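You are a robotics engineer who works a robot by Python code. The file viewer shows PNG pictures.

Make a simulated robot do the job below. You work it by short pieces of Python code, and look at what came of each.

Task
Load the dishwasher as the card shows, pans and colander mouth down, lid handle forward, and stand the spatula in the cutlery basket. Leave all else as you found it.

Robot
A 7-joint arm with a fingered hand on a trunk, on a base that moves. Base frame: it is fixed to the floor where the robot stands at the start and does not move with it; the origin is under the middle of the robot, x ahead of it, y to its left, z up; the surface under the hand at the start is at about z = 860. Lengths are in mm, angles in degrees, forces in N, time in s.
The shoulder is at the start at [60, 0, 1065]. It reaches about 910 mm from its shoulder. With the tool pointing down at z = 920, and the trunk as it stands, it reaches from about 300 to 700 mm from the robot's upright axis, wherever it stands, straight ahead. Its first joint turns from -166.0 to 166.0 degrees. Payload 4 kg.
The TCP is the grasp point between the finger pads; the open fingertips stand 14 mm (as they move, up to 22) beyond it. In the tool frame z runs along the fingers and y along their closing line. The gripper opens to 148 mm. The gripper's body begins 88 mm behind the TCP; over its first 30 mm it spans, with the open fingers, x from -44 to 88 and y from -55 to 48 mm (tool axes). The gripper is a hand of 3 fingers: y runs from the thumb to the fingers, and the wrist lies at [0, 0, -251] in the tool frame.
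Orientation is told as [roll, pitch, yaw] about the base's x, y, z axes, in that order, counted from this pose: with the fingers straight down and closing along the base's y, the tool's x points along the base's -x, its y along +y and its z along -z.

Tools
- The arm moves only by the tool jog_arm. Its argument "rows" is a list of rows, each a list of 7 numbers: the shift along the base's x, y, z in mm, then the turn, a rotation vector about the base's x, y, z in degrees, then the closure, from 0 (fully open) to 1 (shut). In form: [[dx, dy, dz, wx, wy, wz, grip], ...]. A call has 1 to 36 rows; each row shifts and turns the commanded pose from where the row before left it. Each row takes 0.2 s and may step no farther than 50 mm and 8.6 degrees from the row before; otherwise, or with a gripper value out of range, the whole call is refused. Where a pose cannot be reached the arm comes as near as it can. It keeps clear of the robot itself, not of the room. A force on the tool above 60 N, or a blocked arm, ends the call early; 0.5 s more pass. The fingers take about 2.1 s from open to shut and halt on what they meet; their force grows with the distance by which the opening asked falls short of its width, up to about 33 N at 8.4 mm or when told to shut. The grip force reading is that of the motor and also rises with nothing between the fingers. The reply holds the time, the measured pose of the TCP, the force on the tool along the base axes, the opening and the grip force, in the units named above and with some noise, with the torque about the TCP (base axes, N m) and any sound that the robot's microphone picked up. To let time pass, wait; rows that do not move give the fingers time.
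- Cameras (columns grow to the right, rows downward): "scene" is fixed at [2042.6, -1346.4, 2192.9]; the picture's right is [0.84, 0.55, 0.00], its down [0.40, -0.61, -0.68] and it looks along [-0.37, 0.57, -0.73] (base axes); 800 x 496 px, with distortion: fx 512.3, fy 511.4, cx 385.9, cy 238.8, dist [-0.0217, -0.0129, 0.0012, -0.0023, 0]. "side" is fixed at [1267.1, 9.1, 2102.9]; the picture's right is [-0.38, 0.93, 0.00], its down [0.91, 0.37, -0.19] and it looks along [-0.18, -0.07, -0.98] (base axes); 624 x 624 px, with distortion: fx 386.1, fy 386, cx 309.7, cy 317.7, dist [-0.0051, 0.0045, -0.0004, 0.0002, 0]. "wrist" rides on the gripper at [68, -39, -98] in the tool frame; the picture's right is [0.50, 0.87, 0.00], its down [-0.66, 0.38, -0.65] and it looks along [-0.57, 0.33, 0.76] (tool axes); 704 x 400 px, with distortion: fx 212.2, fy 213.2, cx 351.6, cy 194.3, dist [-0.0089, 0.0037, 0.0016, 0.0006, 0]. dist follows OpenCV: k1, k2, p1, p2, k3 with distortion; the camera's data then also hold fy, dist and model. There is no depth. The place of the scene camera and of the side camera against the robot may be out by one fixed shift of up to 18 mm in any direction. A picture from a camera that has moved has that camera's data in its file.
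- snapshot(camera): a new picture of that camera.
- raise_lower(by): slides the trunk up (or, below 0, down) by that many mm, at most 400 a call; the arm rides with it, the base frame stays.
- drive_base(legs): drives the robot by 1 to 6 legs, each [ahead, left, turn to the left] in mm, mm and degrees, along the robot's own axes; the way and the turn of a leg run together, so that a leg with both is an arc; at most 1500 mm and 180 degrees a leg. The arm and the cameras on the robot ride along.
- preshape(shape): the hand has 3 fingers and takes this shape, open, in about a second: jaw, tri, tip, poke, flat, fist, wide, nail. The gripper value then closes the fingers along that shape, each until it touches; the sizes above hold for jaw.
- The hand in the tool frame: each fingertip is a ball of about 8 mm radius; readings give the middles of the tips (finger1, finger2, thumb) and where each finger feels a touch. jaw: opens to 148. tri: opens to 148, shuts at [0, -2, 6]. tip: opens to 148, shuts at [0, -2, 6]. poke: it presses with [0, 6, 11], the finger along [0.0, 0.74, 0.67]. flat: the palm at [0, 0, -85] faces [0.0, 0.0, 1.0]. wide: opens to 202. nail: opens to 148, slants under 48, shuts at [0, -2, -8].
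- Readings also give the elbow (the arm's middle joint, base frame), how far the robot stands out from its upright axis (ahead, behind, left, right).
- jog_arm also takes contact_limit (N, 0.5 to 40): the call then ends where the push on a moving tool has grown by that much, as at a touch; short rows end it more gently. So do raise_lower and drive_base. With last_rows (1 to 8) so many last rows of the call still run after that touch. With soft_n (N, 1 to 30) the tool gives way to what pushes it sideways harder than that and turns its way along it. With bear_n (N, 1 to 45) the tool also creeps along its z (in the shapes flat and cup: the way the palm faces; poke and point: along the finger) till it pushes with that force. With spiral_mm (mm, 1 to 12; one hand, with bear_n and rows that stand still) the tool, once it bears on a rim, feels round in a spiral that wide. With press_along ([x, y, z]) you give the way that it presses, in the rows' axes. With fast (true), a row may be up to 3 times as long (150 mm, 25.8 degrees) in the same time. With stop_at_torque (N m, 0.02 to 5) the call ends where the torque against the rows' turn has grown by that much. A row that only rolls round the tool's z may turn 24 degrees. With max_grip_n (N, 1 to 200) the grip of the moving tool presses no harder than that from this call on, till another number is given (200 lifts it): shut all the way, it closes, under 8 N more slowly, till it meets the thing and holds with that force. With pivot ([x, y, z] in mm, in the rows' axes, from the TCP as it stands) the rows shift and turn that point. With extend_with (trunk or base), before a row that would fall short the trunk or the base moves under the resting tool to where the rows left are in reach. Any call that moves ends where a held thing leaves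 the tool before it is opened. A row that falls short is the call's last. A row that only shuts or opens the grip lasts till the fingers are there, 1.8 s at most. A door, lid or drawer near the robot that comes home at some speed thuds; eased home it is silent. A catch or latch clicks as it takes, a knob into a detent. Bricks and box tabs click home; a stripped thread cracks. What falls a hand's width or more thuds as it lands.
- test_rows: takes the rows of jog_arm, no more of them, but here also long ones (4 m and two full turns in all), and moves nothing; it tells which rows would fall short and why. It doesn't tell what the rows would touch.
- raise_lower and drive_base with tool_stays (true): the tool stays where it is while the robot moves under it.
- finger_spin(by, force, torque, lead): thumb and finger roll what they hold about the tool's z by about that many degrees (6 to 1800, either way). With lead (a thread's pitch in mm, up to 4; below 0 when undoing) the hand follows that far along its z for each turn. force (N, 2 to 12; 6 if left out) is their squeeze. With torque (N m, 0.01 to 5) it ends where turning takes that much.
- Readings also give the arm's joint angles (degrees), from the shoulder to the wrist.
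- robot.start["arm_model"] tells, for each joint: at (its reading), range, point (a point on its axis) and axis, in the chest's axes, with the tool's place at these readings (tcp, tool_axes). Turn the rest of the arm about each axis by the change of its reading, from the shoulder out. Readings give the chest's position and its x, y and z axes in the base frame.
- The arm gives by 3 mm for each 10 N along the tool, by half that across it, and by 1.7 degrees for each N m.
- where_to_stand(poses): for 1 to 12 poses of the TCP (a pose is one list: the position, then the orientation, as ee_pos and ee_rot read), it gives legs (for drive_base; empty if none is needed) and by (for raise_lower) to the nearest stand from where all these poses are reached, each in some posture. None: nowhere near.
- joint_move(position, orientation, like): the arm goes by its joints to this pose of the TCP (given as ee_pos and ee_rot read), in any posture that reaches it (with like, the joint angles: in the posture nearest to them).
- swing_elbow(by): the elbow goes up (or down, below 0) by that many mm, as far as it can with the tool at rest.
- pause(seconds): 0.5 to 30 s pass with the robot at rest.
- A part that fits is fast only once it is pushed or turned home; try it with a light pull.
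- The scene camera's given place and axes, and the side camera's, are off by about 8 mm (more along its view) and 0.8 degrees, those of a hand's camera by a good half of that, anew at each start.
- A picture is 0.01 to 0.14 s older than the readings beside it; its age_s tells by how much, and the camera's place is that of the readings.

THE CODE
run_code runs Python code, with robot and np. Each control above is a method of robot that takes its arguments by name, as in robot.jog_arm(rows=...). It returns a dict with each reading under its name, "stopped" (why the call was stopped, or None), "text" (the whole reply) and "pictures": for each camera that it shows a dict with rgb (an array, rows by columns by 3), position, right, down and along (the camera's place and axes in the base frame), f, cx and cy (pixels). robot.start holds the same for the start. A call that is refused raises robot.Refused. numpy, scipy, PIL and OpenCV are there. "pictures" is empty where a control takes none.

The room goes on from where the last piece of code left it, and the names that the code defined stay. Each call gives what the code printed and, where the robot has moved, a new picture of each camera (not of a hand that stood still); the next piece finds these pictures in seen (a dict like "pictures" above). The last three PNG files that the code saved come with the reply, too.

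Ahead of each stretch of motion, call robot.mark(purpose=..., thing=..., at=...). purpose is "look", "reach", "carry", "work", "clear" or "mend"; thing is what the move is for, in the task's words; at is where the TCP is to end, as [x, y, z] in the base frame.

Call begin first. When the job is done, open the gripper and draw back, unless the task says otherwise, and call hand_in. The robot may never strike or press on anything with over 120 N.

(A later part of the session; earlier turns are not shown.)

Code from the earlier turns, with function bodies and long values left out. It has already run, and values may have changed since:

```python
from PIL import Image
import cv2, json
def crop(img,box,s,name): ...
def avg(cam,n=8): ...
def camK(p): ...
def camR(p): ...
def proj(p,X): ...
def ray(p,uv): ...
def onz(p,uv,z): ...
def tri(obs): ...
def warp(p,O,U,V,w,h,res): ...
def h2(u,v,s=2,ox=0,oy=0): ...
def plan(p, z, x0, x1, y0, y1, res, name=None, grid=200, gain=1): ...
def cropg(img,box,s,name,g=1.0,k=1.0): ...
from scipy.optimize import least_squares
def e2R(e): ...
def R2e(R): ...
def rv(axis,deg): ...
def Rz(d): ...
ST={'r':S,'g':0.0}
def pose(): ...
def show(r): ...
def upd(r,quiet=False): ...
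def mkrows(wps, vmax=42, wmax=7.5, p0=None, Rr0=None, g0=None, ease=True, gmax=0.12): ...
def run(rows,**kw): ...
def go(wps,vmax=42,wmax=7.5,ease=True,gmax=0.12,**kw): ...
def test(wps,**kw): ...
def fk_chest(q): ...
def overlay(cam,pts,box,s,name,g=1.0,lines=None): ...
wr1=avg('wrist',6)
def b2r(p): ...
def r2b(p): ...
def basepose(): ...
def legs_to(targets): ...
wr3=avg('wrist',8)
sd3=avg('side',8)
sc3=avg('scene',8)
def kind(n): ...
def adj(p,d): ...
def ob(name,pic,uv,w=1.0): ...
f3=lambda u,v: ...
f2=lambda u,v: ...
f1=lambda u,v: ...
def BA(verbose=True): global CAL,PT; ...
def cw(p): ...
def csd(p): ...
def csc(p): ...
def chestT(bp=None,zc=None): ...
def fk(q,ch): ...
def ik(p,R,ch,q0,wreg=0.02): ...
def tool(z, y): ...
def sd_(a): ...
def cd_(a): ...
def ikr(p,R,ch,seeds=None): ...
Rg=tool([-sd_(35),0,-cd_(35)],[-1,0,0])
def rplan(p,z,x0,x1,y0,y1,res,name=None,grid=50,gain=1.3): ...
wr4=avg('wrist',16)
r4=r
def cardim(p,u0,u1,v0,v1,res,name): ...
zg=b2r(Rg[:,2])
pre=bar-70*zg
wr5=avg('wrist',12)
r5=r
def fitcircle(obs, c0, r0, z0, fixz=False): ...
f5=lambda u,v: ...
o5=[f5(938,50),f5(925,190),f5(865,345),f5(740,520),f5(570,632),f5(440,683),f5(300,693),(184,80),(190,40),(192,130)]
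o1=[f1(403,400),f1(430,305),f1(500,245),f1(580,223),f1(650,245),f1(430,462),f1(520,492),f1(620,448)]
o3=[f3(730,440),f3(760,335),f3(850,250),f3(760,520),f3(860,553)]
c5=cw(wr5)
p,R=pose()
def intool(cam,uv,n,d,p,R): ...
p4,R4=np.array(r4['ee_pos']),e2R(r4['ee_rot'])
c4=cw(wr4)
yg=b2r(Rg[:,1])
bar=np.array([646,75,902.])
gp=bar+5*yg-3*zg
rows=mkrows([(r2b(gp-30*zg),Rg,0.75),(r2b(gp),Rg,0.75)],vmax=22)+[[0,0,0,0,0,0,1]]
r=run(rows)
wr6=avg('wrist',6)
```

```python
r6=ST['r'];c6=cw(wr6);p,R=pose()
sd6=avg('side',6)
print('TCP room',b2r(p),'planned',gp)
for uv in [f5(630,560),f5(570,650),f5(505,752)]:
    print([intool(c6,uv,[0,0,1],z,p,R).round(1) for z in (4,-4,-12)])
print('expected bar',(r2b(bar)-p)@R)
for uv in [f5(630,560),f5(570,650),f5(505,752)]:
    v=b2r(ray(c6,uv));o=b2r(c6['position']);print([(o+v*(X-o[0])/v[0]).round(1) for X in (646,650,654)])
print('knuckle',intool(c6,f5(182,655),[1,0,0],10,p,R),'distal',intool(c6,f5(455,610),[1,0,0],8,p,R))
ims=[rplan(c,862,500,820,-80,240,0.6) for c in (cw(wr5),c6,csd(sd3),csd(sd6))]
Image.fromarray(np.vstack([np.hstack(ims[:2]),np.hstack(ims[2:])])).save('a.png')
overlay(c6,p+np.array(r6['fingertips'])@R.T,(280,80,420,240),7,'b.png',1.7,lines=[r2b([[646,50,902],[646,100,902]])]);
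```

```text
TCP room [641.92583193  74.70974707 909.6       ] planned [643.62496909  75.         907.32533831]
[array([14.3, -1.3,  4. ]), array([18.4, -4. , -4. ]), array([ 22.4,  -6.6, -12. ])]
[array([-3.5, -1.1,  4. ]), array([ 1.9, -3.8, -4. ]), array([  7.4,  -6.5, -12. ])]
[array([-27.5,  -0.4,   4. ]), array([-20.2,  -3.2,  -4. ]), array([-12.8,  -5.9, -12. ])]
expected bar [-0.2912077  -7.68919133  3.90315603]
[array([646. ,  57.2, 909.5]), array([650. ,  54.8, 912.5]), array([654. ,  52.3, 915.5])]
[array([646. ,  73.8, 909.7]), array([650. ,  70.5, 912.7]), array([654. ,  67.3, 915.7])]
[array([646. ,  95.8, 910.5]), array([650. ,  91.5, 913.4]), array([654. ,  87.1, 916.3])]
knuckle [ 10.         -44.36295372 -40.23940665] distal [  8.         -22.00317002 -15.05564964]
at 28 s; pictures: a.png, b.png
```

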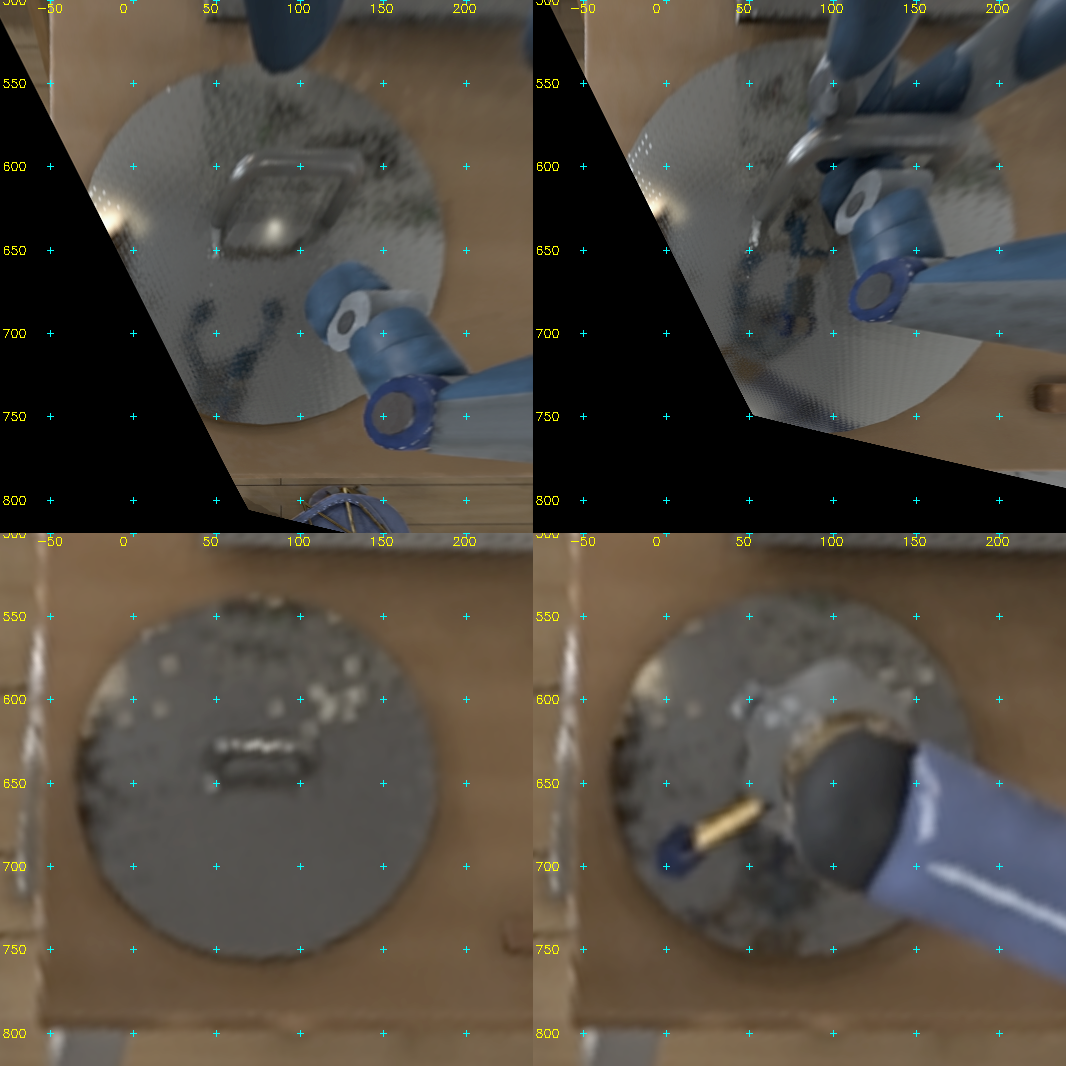

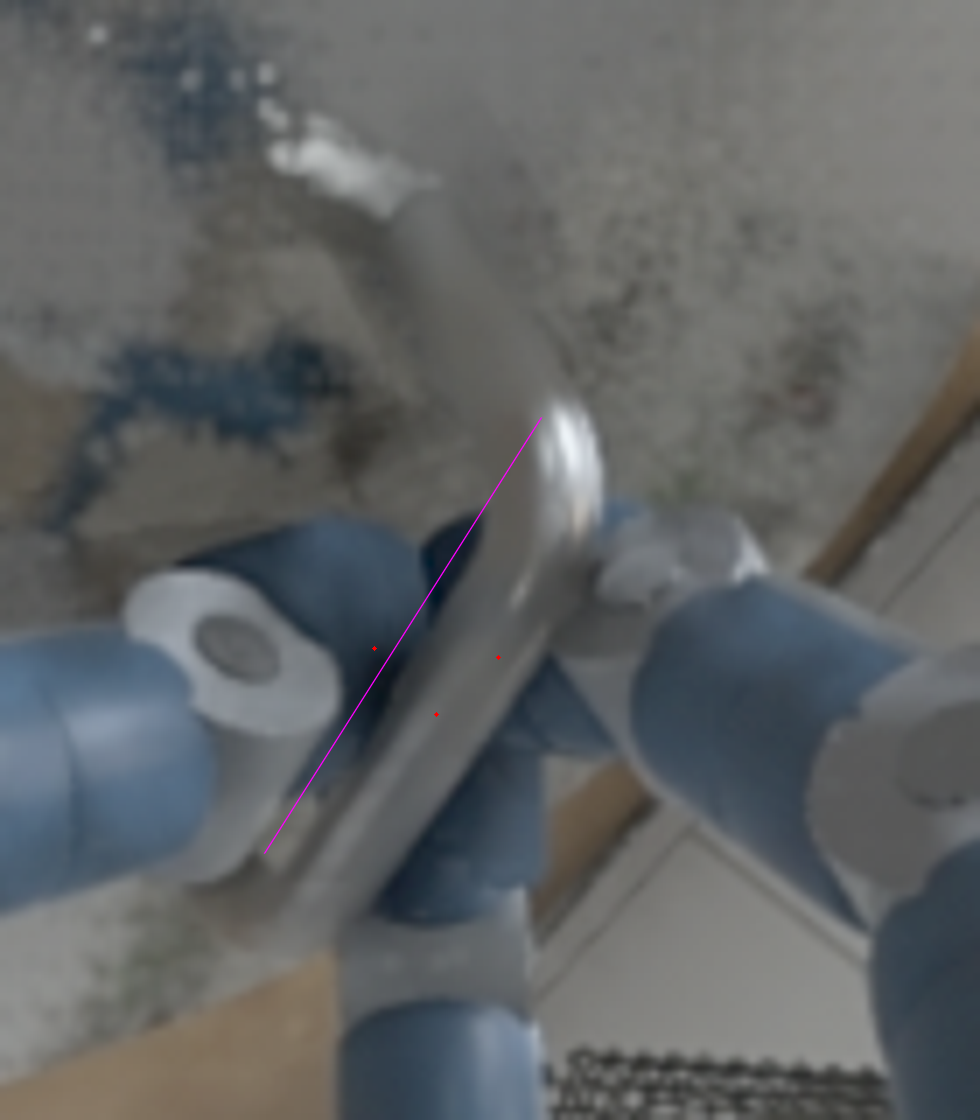

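```python
rs=[robot.snapshot(camera='wrist') for _ in range(10)]
print(rs[0].keys()); print(rs[0]['text'])
if 'wrist_force' in rs[0]: print(np.mean([x['wrist_force'] for x in rs],0),np.mean([x['moment'] for x in rs],0))
cropg(wr6['rgb'],(0,0,704,400),2,'a.png',1.6)
sc6=avg('scene',6)
a=overlay(sc3,None,(295,85,355,145),10,None,1.3);b=overlay(sc6,None,(295,85,355,145),10,None,1.3)
Image.fromarray(np.hstack([a,b])).save('b.png')
cropg(wr5['rgb'],(0,0,704,400),2,'c.png',1.6)
```

```text
dict_keys(['stopped', 'text', 'taken', 'pictures'])
taken
at 28 s; pictures: a.png, b.png, c.png
```

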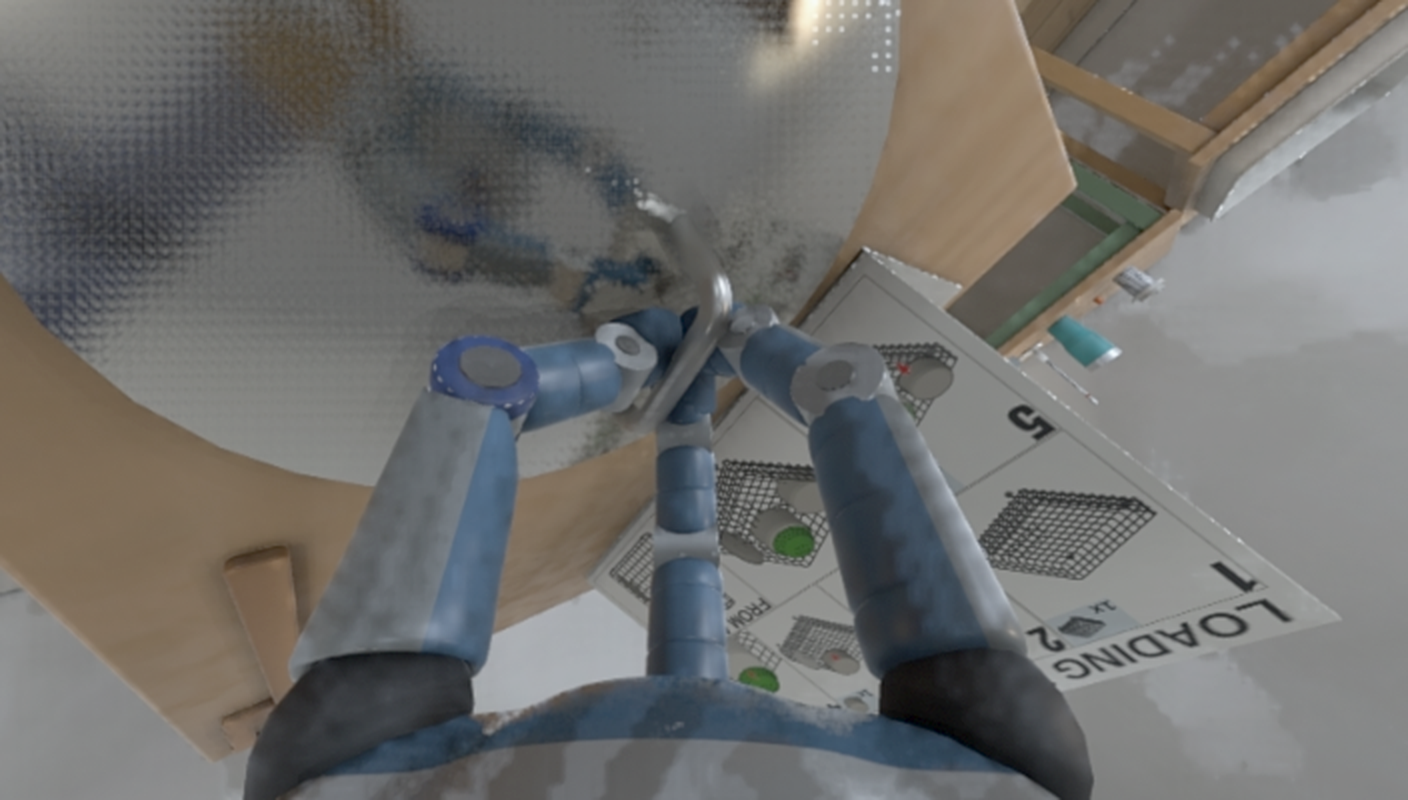

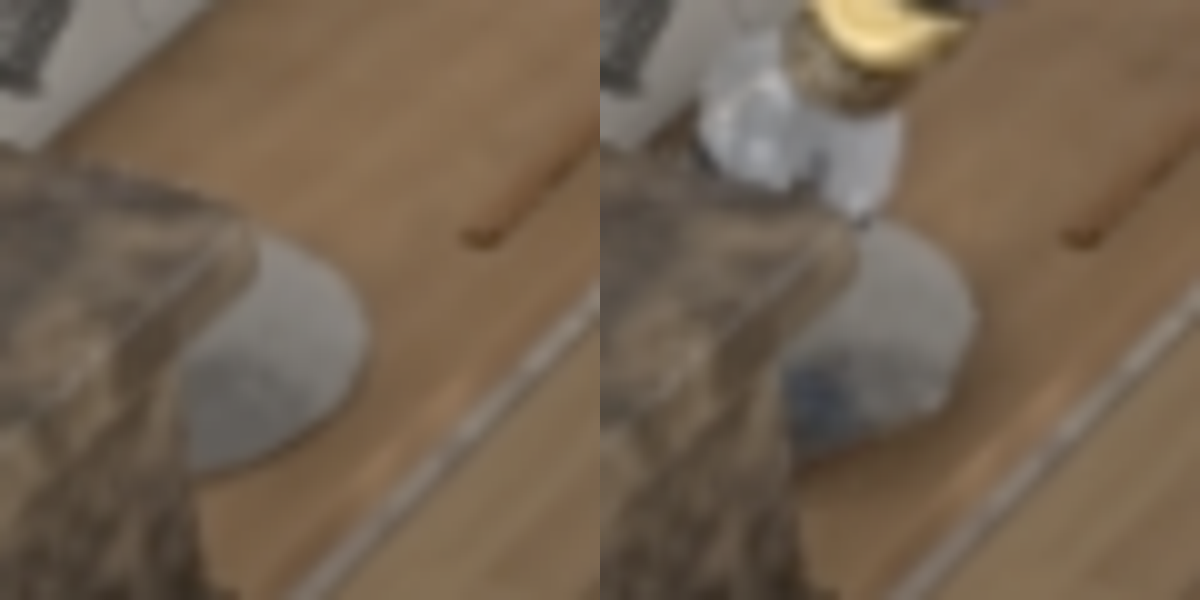

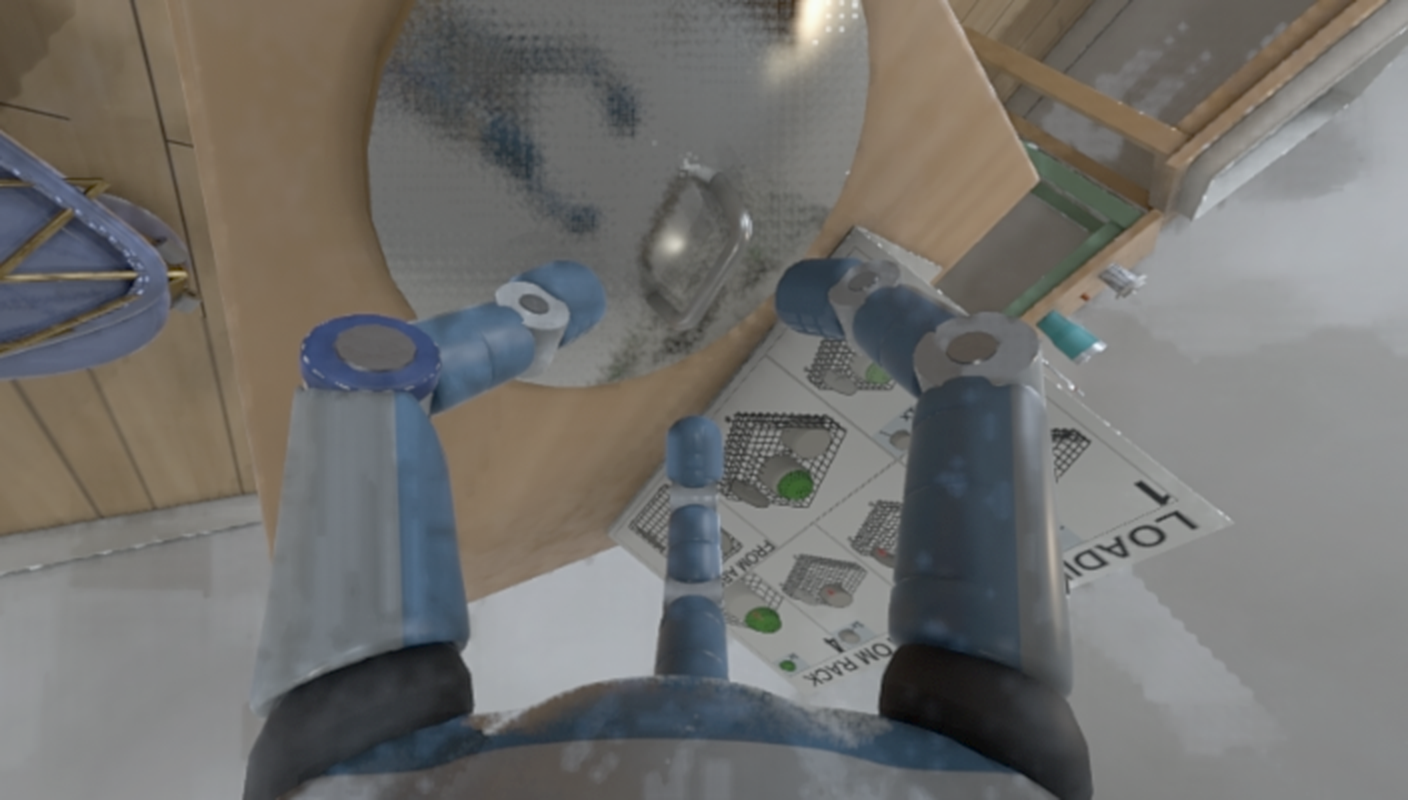

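```python
r=upd(robot.pause(seconds=0.5));print(r['text'])
```

```text
t 28.8 stop: None pos [630.6, 141.4, 909.4] rot [34.9, -0.1, 95.8] F [0.1, 0.3, -0.2] M [-0.01, 0.01, 0.02] open 4.4 gf 33.1
  q [-36.0, 55.3, -16.0, 63.0, -23.5, 47.1, 74.7] elbow [930.0, 418.7, 1227.2] base [1066.1, 736.9, -141.9] trunk [-500.0, 90.0]
   {'mean force': [-0.2, 0.19, 0.3]}
time_s: 28.8
ee_pos: [630.6, 141.4, 909.4]
ee_rot: [34.9, -0.1, 95.8]
wrist_force: [0.1, 0.3, -0.2]
mean force: [-0.2, 0.19, 0.3]
moment: [-0.01, 0.01, 0.02]
opening: 4.4
grip_force: 33.1
shape: jaw
fingertips: [[4.5, 0.2, 4.0], [-3.9, -1.1, 4.9], [0.4, -9.2, 3.6]]
joint angles: [-36.0, 55.3, -16.0, 63.0, -23.5, 47.1, 74.7]
elbow: [930.0, 418.7, 1227.2]
trunk travel left (down, up): [-500.0, 90.0]
robot x, y, heading: [1066.1, 736.9, -141.9]
stands out: [739.0, 319.0, 342.0, 301.0]
chest position: [1065.7, 739.3, 1065.9]
chest axes: [[-0.7889, -0.6145, -0.0003], [0.6145, -0.7889, -0.0002], [-0.0001, -0.0004, 1.0]]
at 29 s; pictures: scene, wrist, side
```

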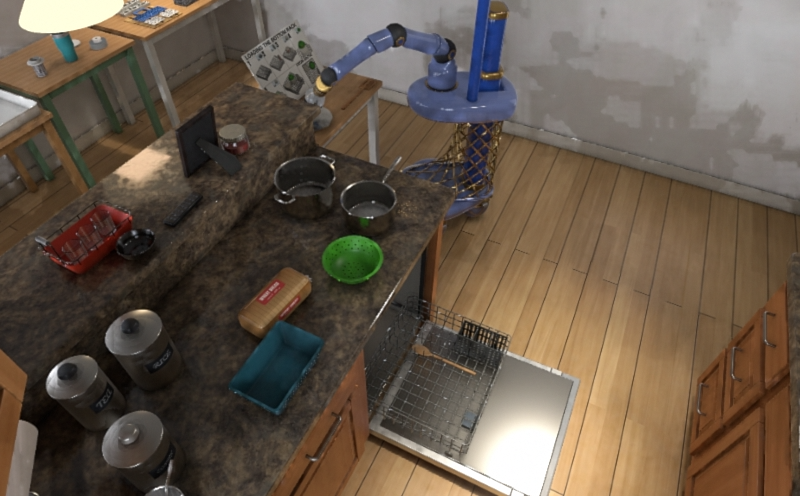

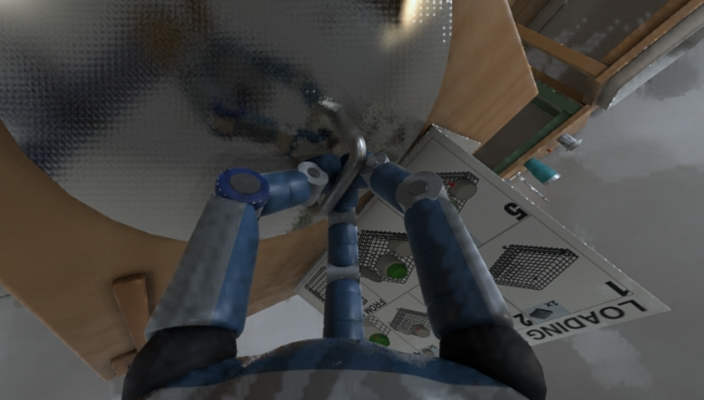

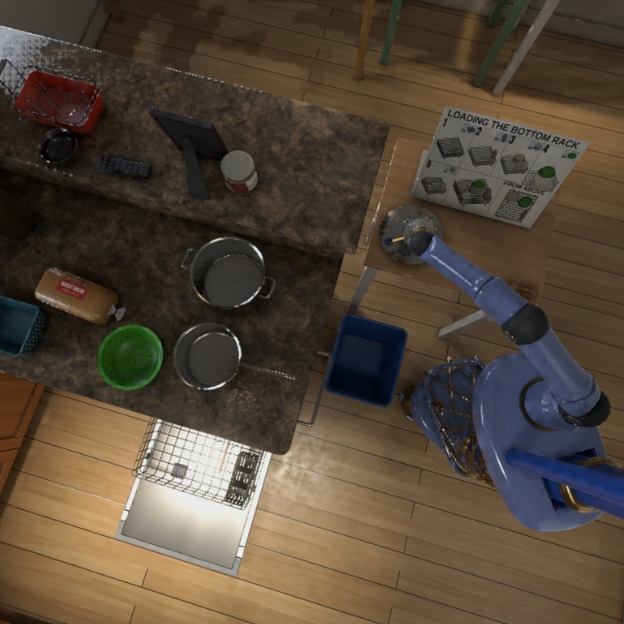

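```python
def lidedge(img):
    a=cv2.GaussianBlur(img.astype(np.float32),(0,0),0.8);s=(a[...,0]-a[...,2])/(a.sum(2)+1)
    return s
wr7=avg('wrist',6)
def edgepts(cam,center,angs,r0,r1,th=0.09):
    s=lidedge(cam['rgb']);o=[]
    for a in angs:
        rr=np.arange(r1,r0,-0.25);u=center[0]+rr*cd_(a);v=center[1]+rr*sd_(a)
        ok=(u>1)&(u<702)&(v>1)&(v<398)
        if not ok.any(): continue
        u,v=u[ok],v[ok];val=cv2.remap(s,u.astype(np.float32)[None],v.astype(np.float32)[None],cv2.INTER_LINEAR)[0]
        i=np.where((val[:-1]>th)&(val[1:]<=th))[0]
        if len(i): o.append((u[i[0]],v[i[0]]))
    return o
def fit3(obs,x0,rad=108.5):
    def f(x):
        n=np.array([x[3],x[4],1.]);n/=np.linalg.norm(n);o=[]
        for cam,uvs in obs:
            v=b2r(ray(cam,np.array(uvs,float)));c=b2r(cam['position']);t=((x[:3]-c)@n)/(v@n);P=c+v*t[:,None]
            o+=list(np.linalg.norm(P-x[:3],axis=1)-rad)
        return np.array(o)
    s=least_squares(f,x0,loss='soft_l1');return s.x.round(3),np.round(np.std(s.fun),2)
e6=[h2(*q) for q in [(899,20),(897,80),(878,180),(838,255),(800,300),(620,449),(540,476),(370,486),(300,476),(200,442),(132,401),(50,330),(5,280)]]
e5=[h2(*q) for q in [(866,30),(868,90),(852,170),(810,255),(750,325),(680,364),(590,387),(540,385),(400,295),(372,215),(371,130),(385,60),(410,8)]]
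print('w5',fit3([(cw(wr5),e5)],[646,76,862,0,0]));print('w6',fit3([(cw(wr6),e6)],[646,76,862,0,0]))
im=np.dstack([wr6['rgb'][...,0],wr7['rgb'][...,0],wr7['rgb'][...,0]]);cropg(im,(0,0,704,400),2,'a.png',1.6)
print(robot.snapshot(camera='wrist')['taken'])
```

```text
w5 (array([ 6.45770e+02,  7.82080e+01,  8.62813e+02,  2.90000e-02,
       -0.00000e+00]), np.float64(1.26))
w6 (array([ 6.47693e+02,  7.76440e+01,  8.72609e+02, -1.60000e-02,
       -2.00000e-02]), np.float64(2.04))
at 29 s; pictures: a.png
```

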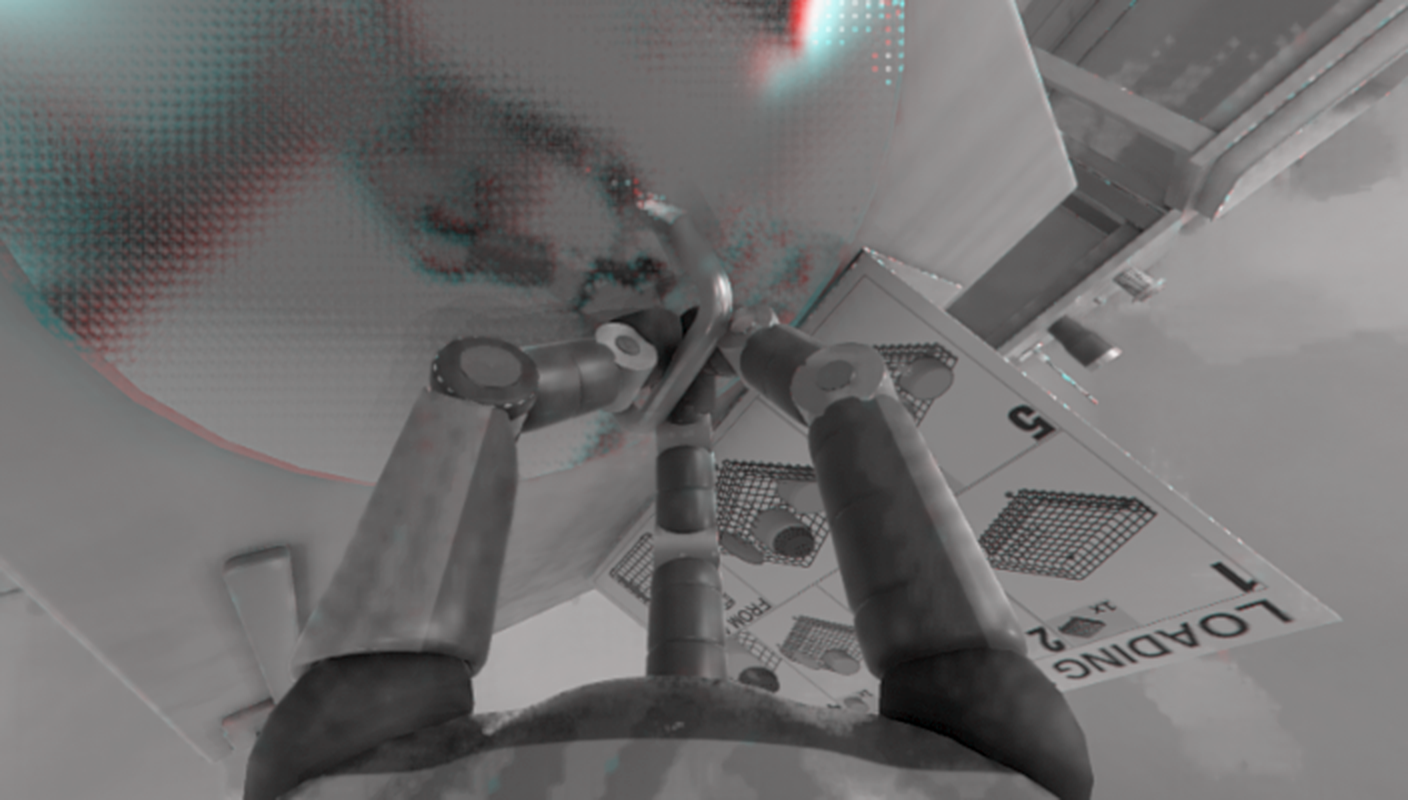

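```python
p,R=pose();pr=b2r(p)
robot.mark(purpose='mend',thing='lid',at=r2b(pr+[97,0,-4]).tolist())
rows=mkrows([(r2b(pr+[48,0,8]),R,1),(r2b(pr+[97,0,-4]),R,1)],vmax=18)+[[0,0,0,0,0,0,1],[0,0,0,0,0,0,0.92],[0,0,0,0,0,0,0.84],[0,0,0,0,0,0,0.76]]
r=run(rows);print(r['fingertips'])
wr8=avg('wrist',6);sd8=avg('side',6)
ims=[rplan(c,862,600,920,-80,240,0.6) for c in (cw(wr8),csd(sd8))]
Image.fromarray(np.hstack(ims)).save('a.png')
```

```text
t 32.6 stop: None pos [726.6, 151.7, 905.7] rot [34.9, 0.0, 95.8] F [0.0, 0.0, 3.1] M [-0.01, -0.04, 0.04] open 34.6 gf 0.0
  q [-47.4, 48.2, -17.9, 78.2, -27.6, 44.9, 87.0] elbow [984.1, 429.1, 1263.0] base [1066.1, 736.9, -141.9] trunk [-500.0, 90.0]
   {'mean force': [-0.22, 0.05, -0.08], 'touch': [None, None, [1.7, -26.5, 13.7]], "joints allow a turn about the tool's z of": [130.0, -280.0]}
[[21.5, 12.9, 6.4], [-21.7, 13.3, 5.2], [-0.5, -23.7, 5.0]]
at 33 s; pictures: scene, wrist, side, a.png
```

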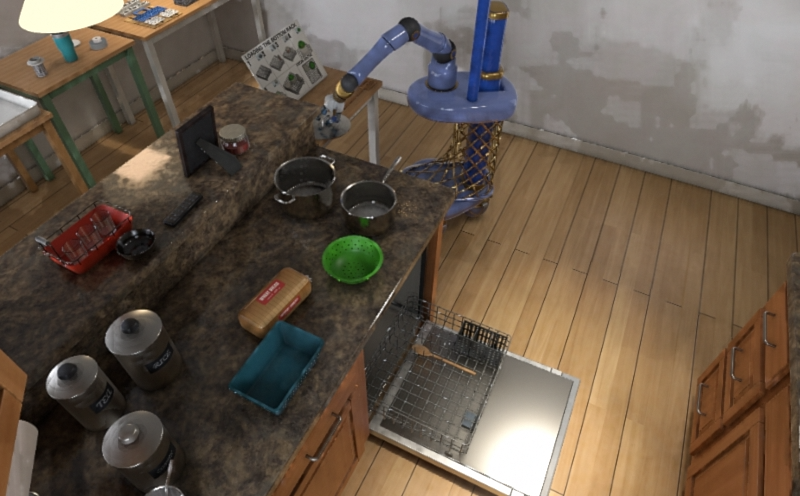

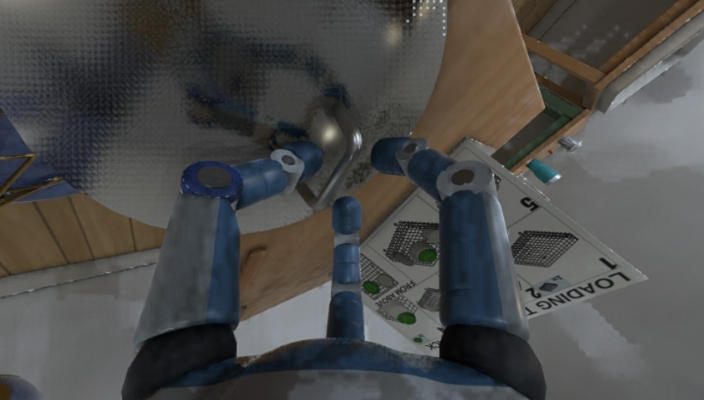

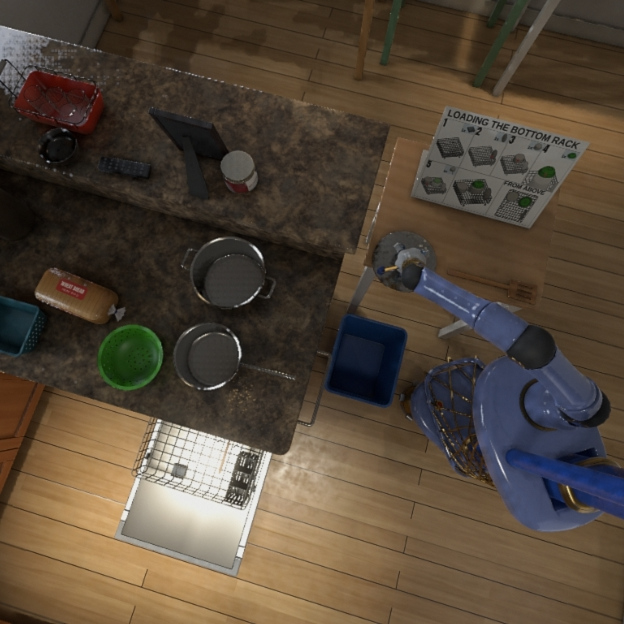

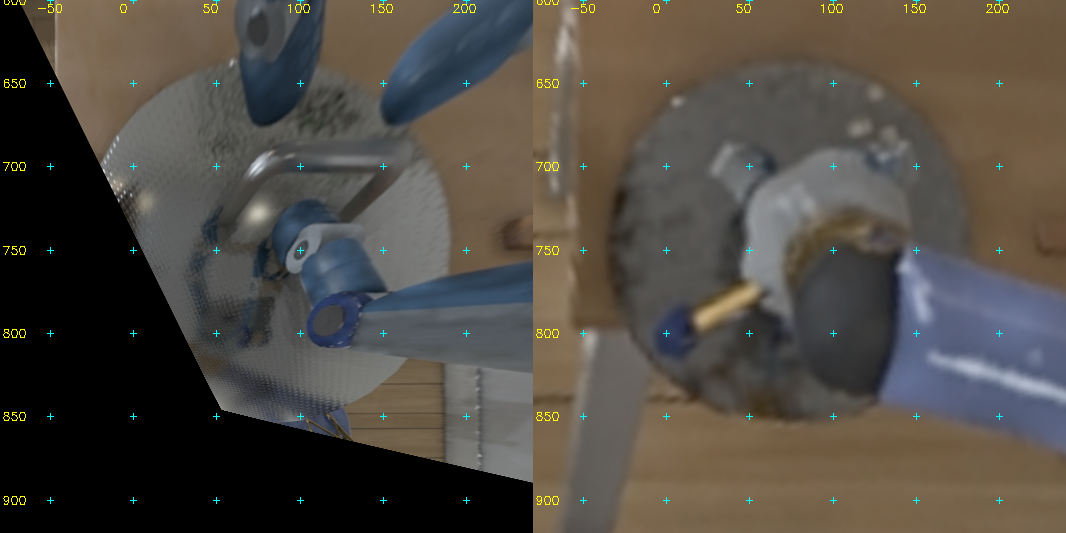

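```python
def Rl(a): return tool([-sd_(a),0,-cd_(a)],[-cd_(a),0,sd_(a)])
p,R=pose();pr=b2r(p)
wps=[(r2b(pr-38*zg),Rl(38),0.76),(r2b([835,76,945]),Rl(58),0.7),(r2b([882,76,912]),Rl(76),0.68),(r2b([885,76,872]),Rl(90),0.68)]
test(wps)
robot.mark(purpose='mend',thing='lid',at=r2b([885,76,872]).tolist())
r=go(wps)
wr9=avg('wrist',8);sd9=avg('side',6);r9=r
cropg(wr9['rgb'],(150,0,600,300),3,'a.png',1.5)
```

```text
9 rows
every row is in reach
fingertips at the last pose, as now bent (base frame): [[868.0, 145.0, 884.0], [863.0, 189.0, 884.0], [866.0, 167.0, 847.0]]
t 34.8 stop: None pos [871.2, 168.5, 870.7] rot [89.9, 0.1, 96.0] F [-0.1, 0.5, 0.7] M [0.01, 0.0, 0.0] open 46.0 gf 0.2
  q [-89.7, 81.0, -41.2, 80.1, -49.4, 66.2, 140.6] elbow [1207.7, 422.3, 1090.4] base [1066.1, 736.9, -141.9] trunk [-500.0, 90.0]
   {"joints allow a turn about the tool's z of": [70.0, -320.0]}
at 35 s; pictures: scene, wrist, side, a.png
```

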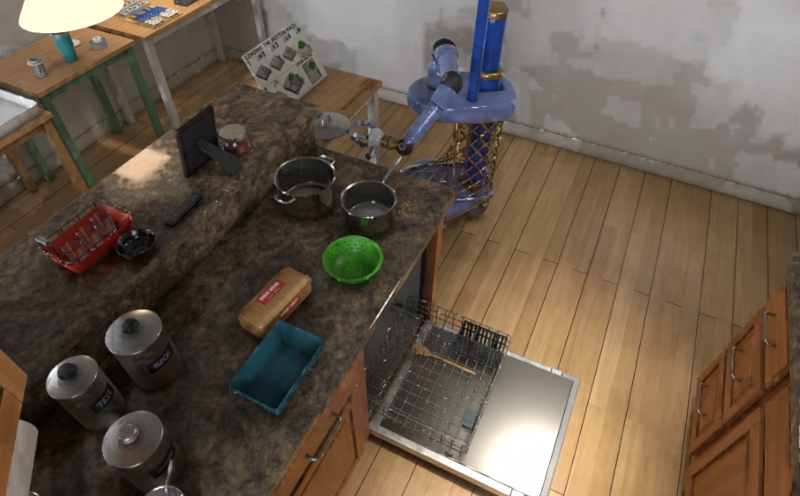

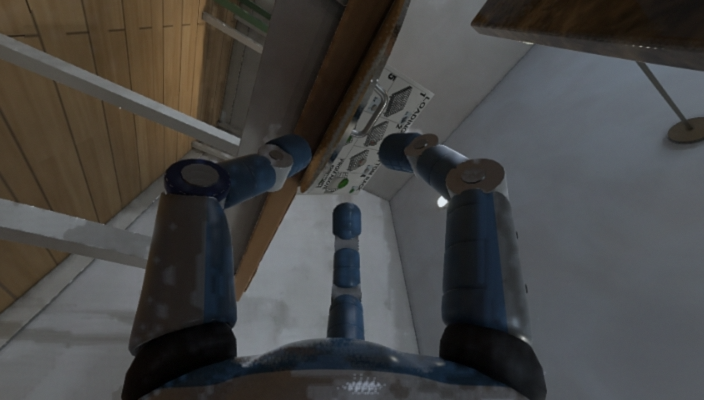

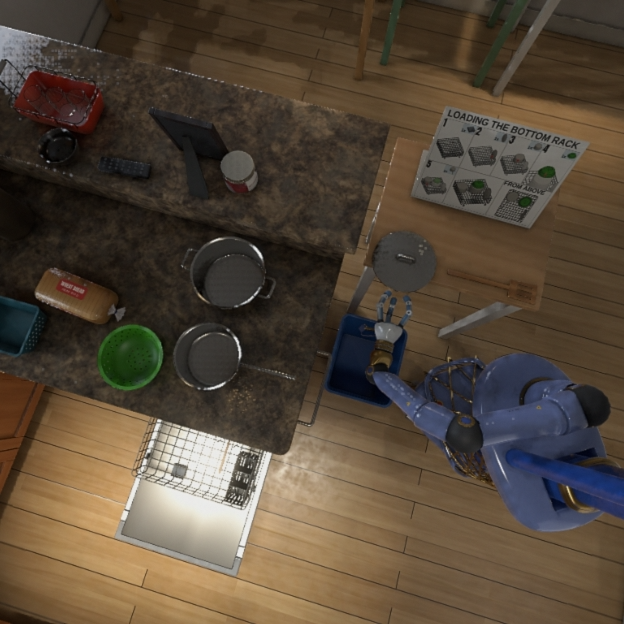

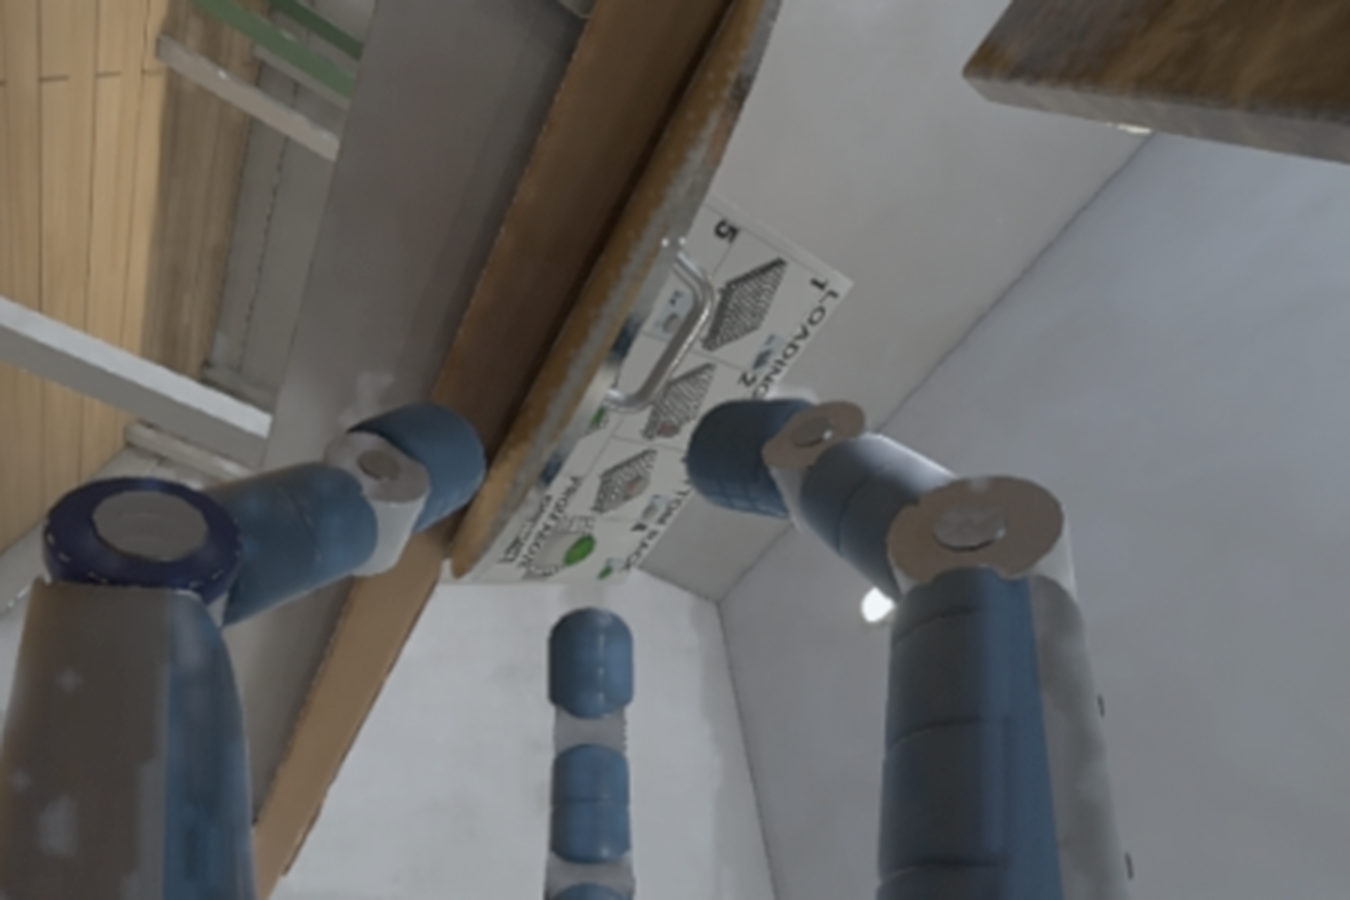

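```python
def circ(c,r,n=90,a0=0,a1=360):
    a=np.radians(np.linspace(a0,a1,n));return r2b(np.c_[c[0]+r*np.cos(a),c[1]+r*np.sin(a),np.full(n,c[2])])
c9=cw(wr9)
overlay(c9,None,(250,0,450,220),5,'a.png',1.7,lines=[circ([744,76,862],108.5,a0=-60,a1=80),circ([744,76,852],100,a0=-60,a1=80),r2b([[788,-52,852],[788,544,852]]),r2b([[744,50,902],[744,100,902]])])
cropg(wr9['rgb'],(250,0,450,220),5,'b.png',1.9)
rplan(csd(sd9),862,600,920,-80,240,0.5,'c.png');print(b2r(c9['position']))
```

```text
[981.23883815  10.08165692 837.19792795]
at 35 s; pictures: a.png, b.png, c.png
```

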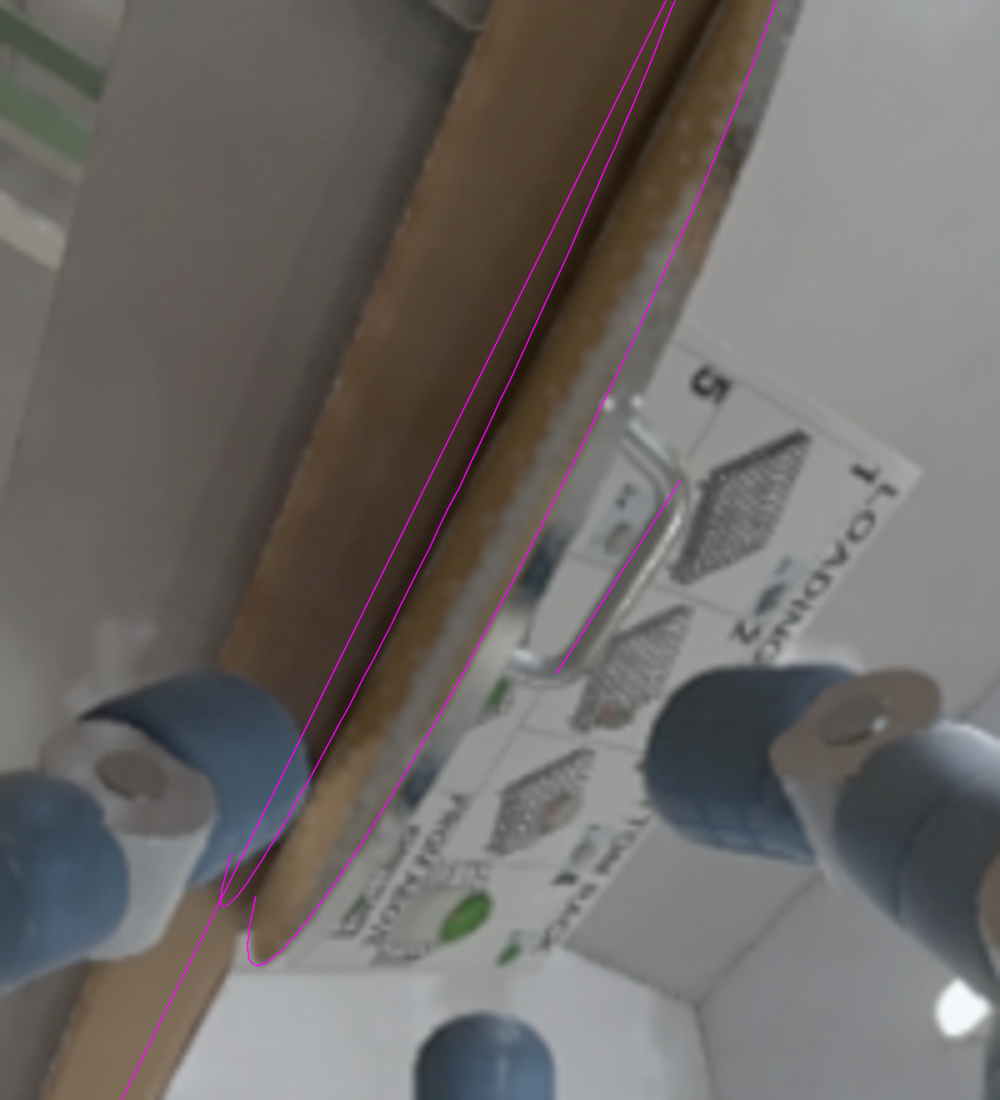

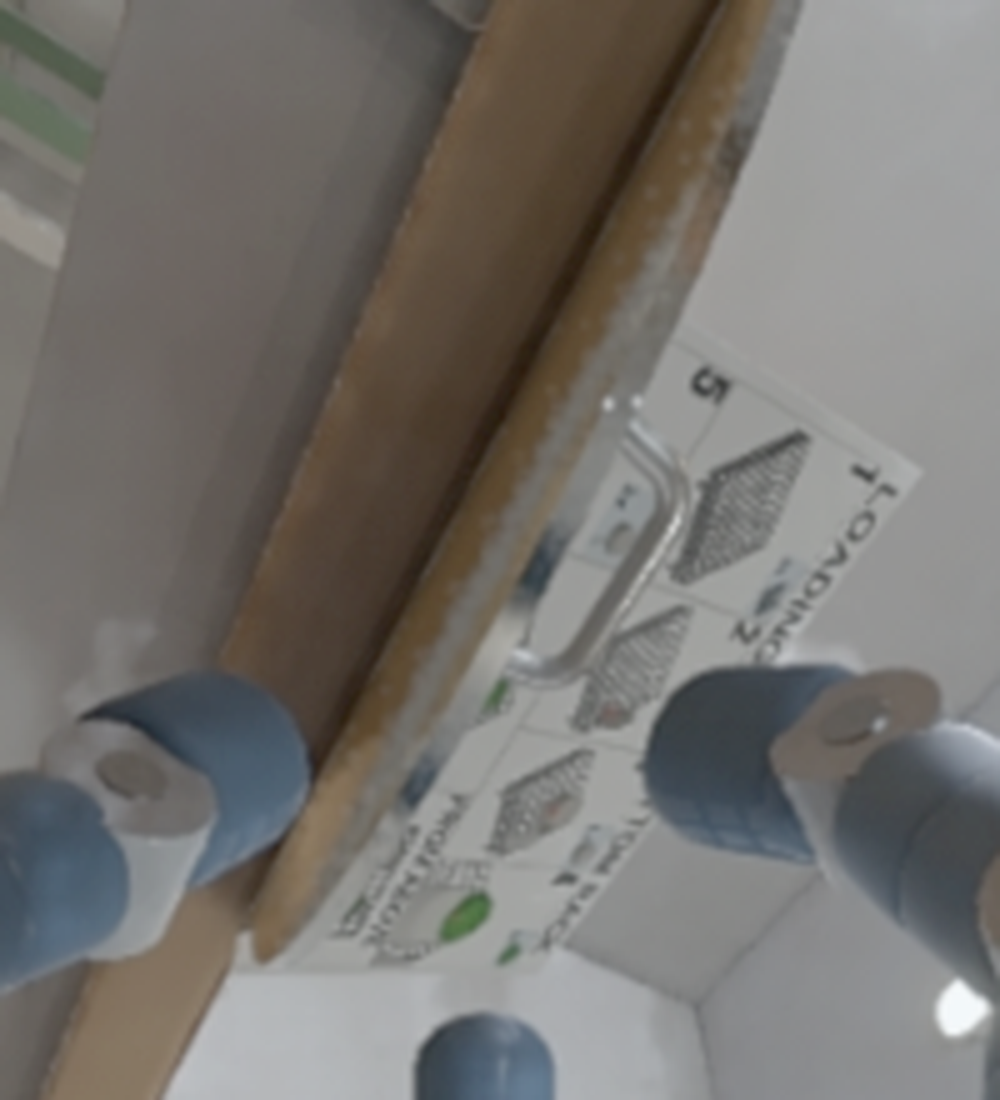

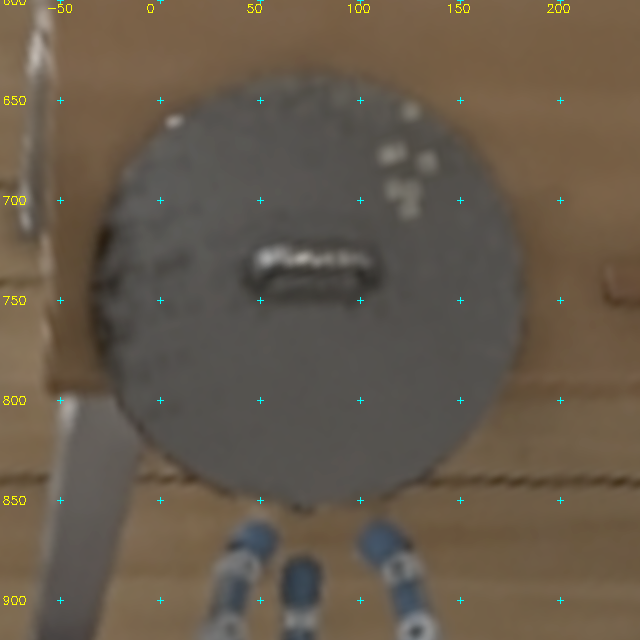

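```python
robot.mark(purpose='reach',thing='lid',at=r2b([826,74,871]).tolist())
rows=mkrows([(r2b([826,74,871]),Rl(90),0.70)],vmax=22)+[[0,0,0,0,0,0,1]]
r=run(rows,max_grip_n=22);print(r['fingertips'])
wr10=avg('wrist',4);cropg(wr10['rgb'],(150,0,600,300),3,'a.png',1.7)
```

```text
t 38.0 stop: None pos [813.9, 158.2, 873.6] rot [90.5, -0.4, 95.9] F [1.4, 0.9, 2.4] M [0.0, 0.17, -0.03] open 15.5 gf 22.5
  q [-84.4, 82.8, -43.9, 79.3, -52.0, 61.1, 140.9] elbow [1178.4, 404.0, 1081.9] base [1066.1, 736.9, -141.9] trunk [-500.0, 90.0]
   {'touch': [None, None, [0.4, -11.6, 5.0]], "joints allow a turn about the tool's z of": [70.0, -320.0]}
[[5.1, 6.6, 2.7], [-6.2, 7.0, 3.2], [-0.9, -16.3, 4.8]]
at 38 s; pictures: scene, wrist, side, a.png
```

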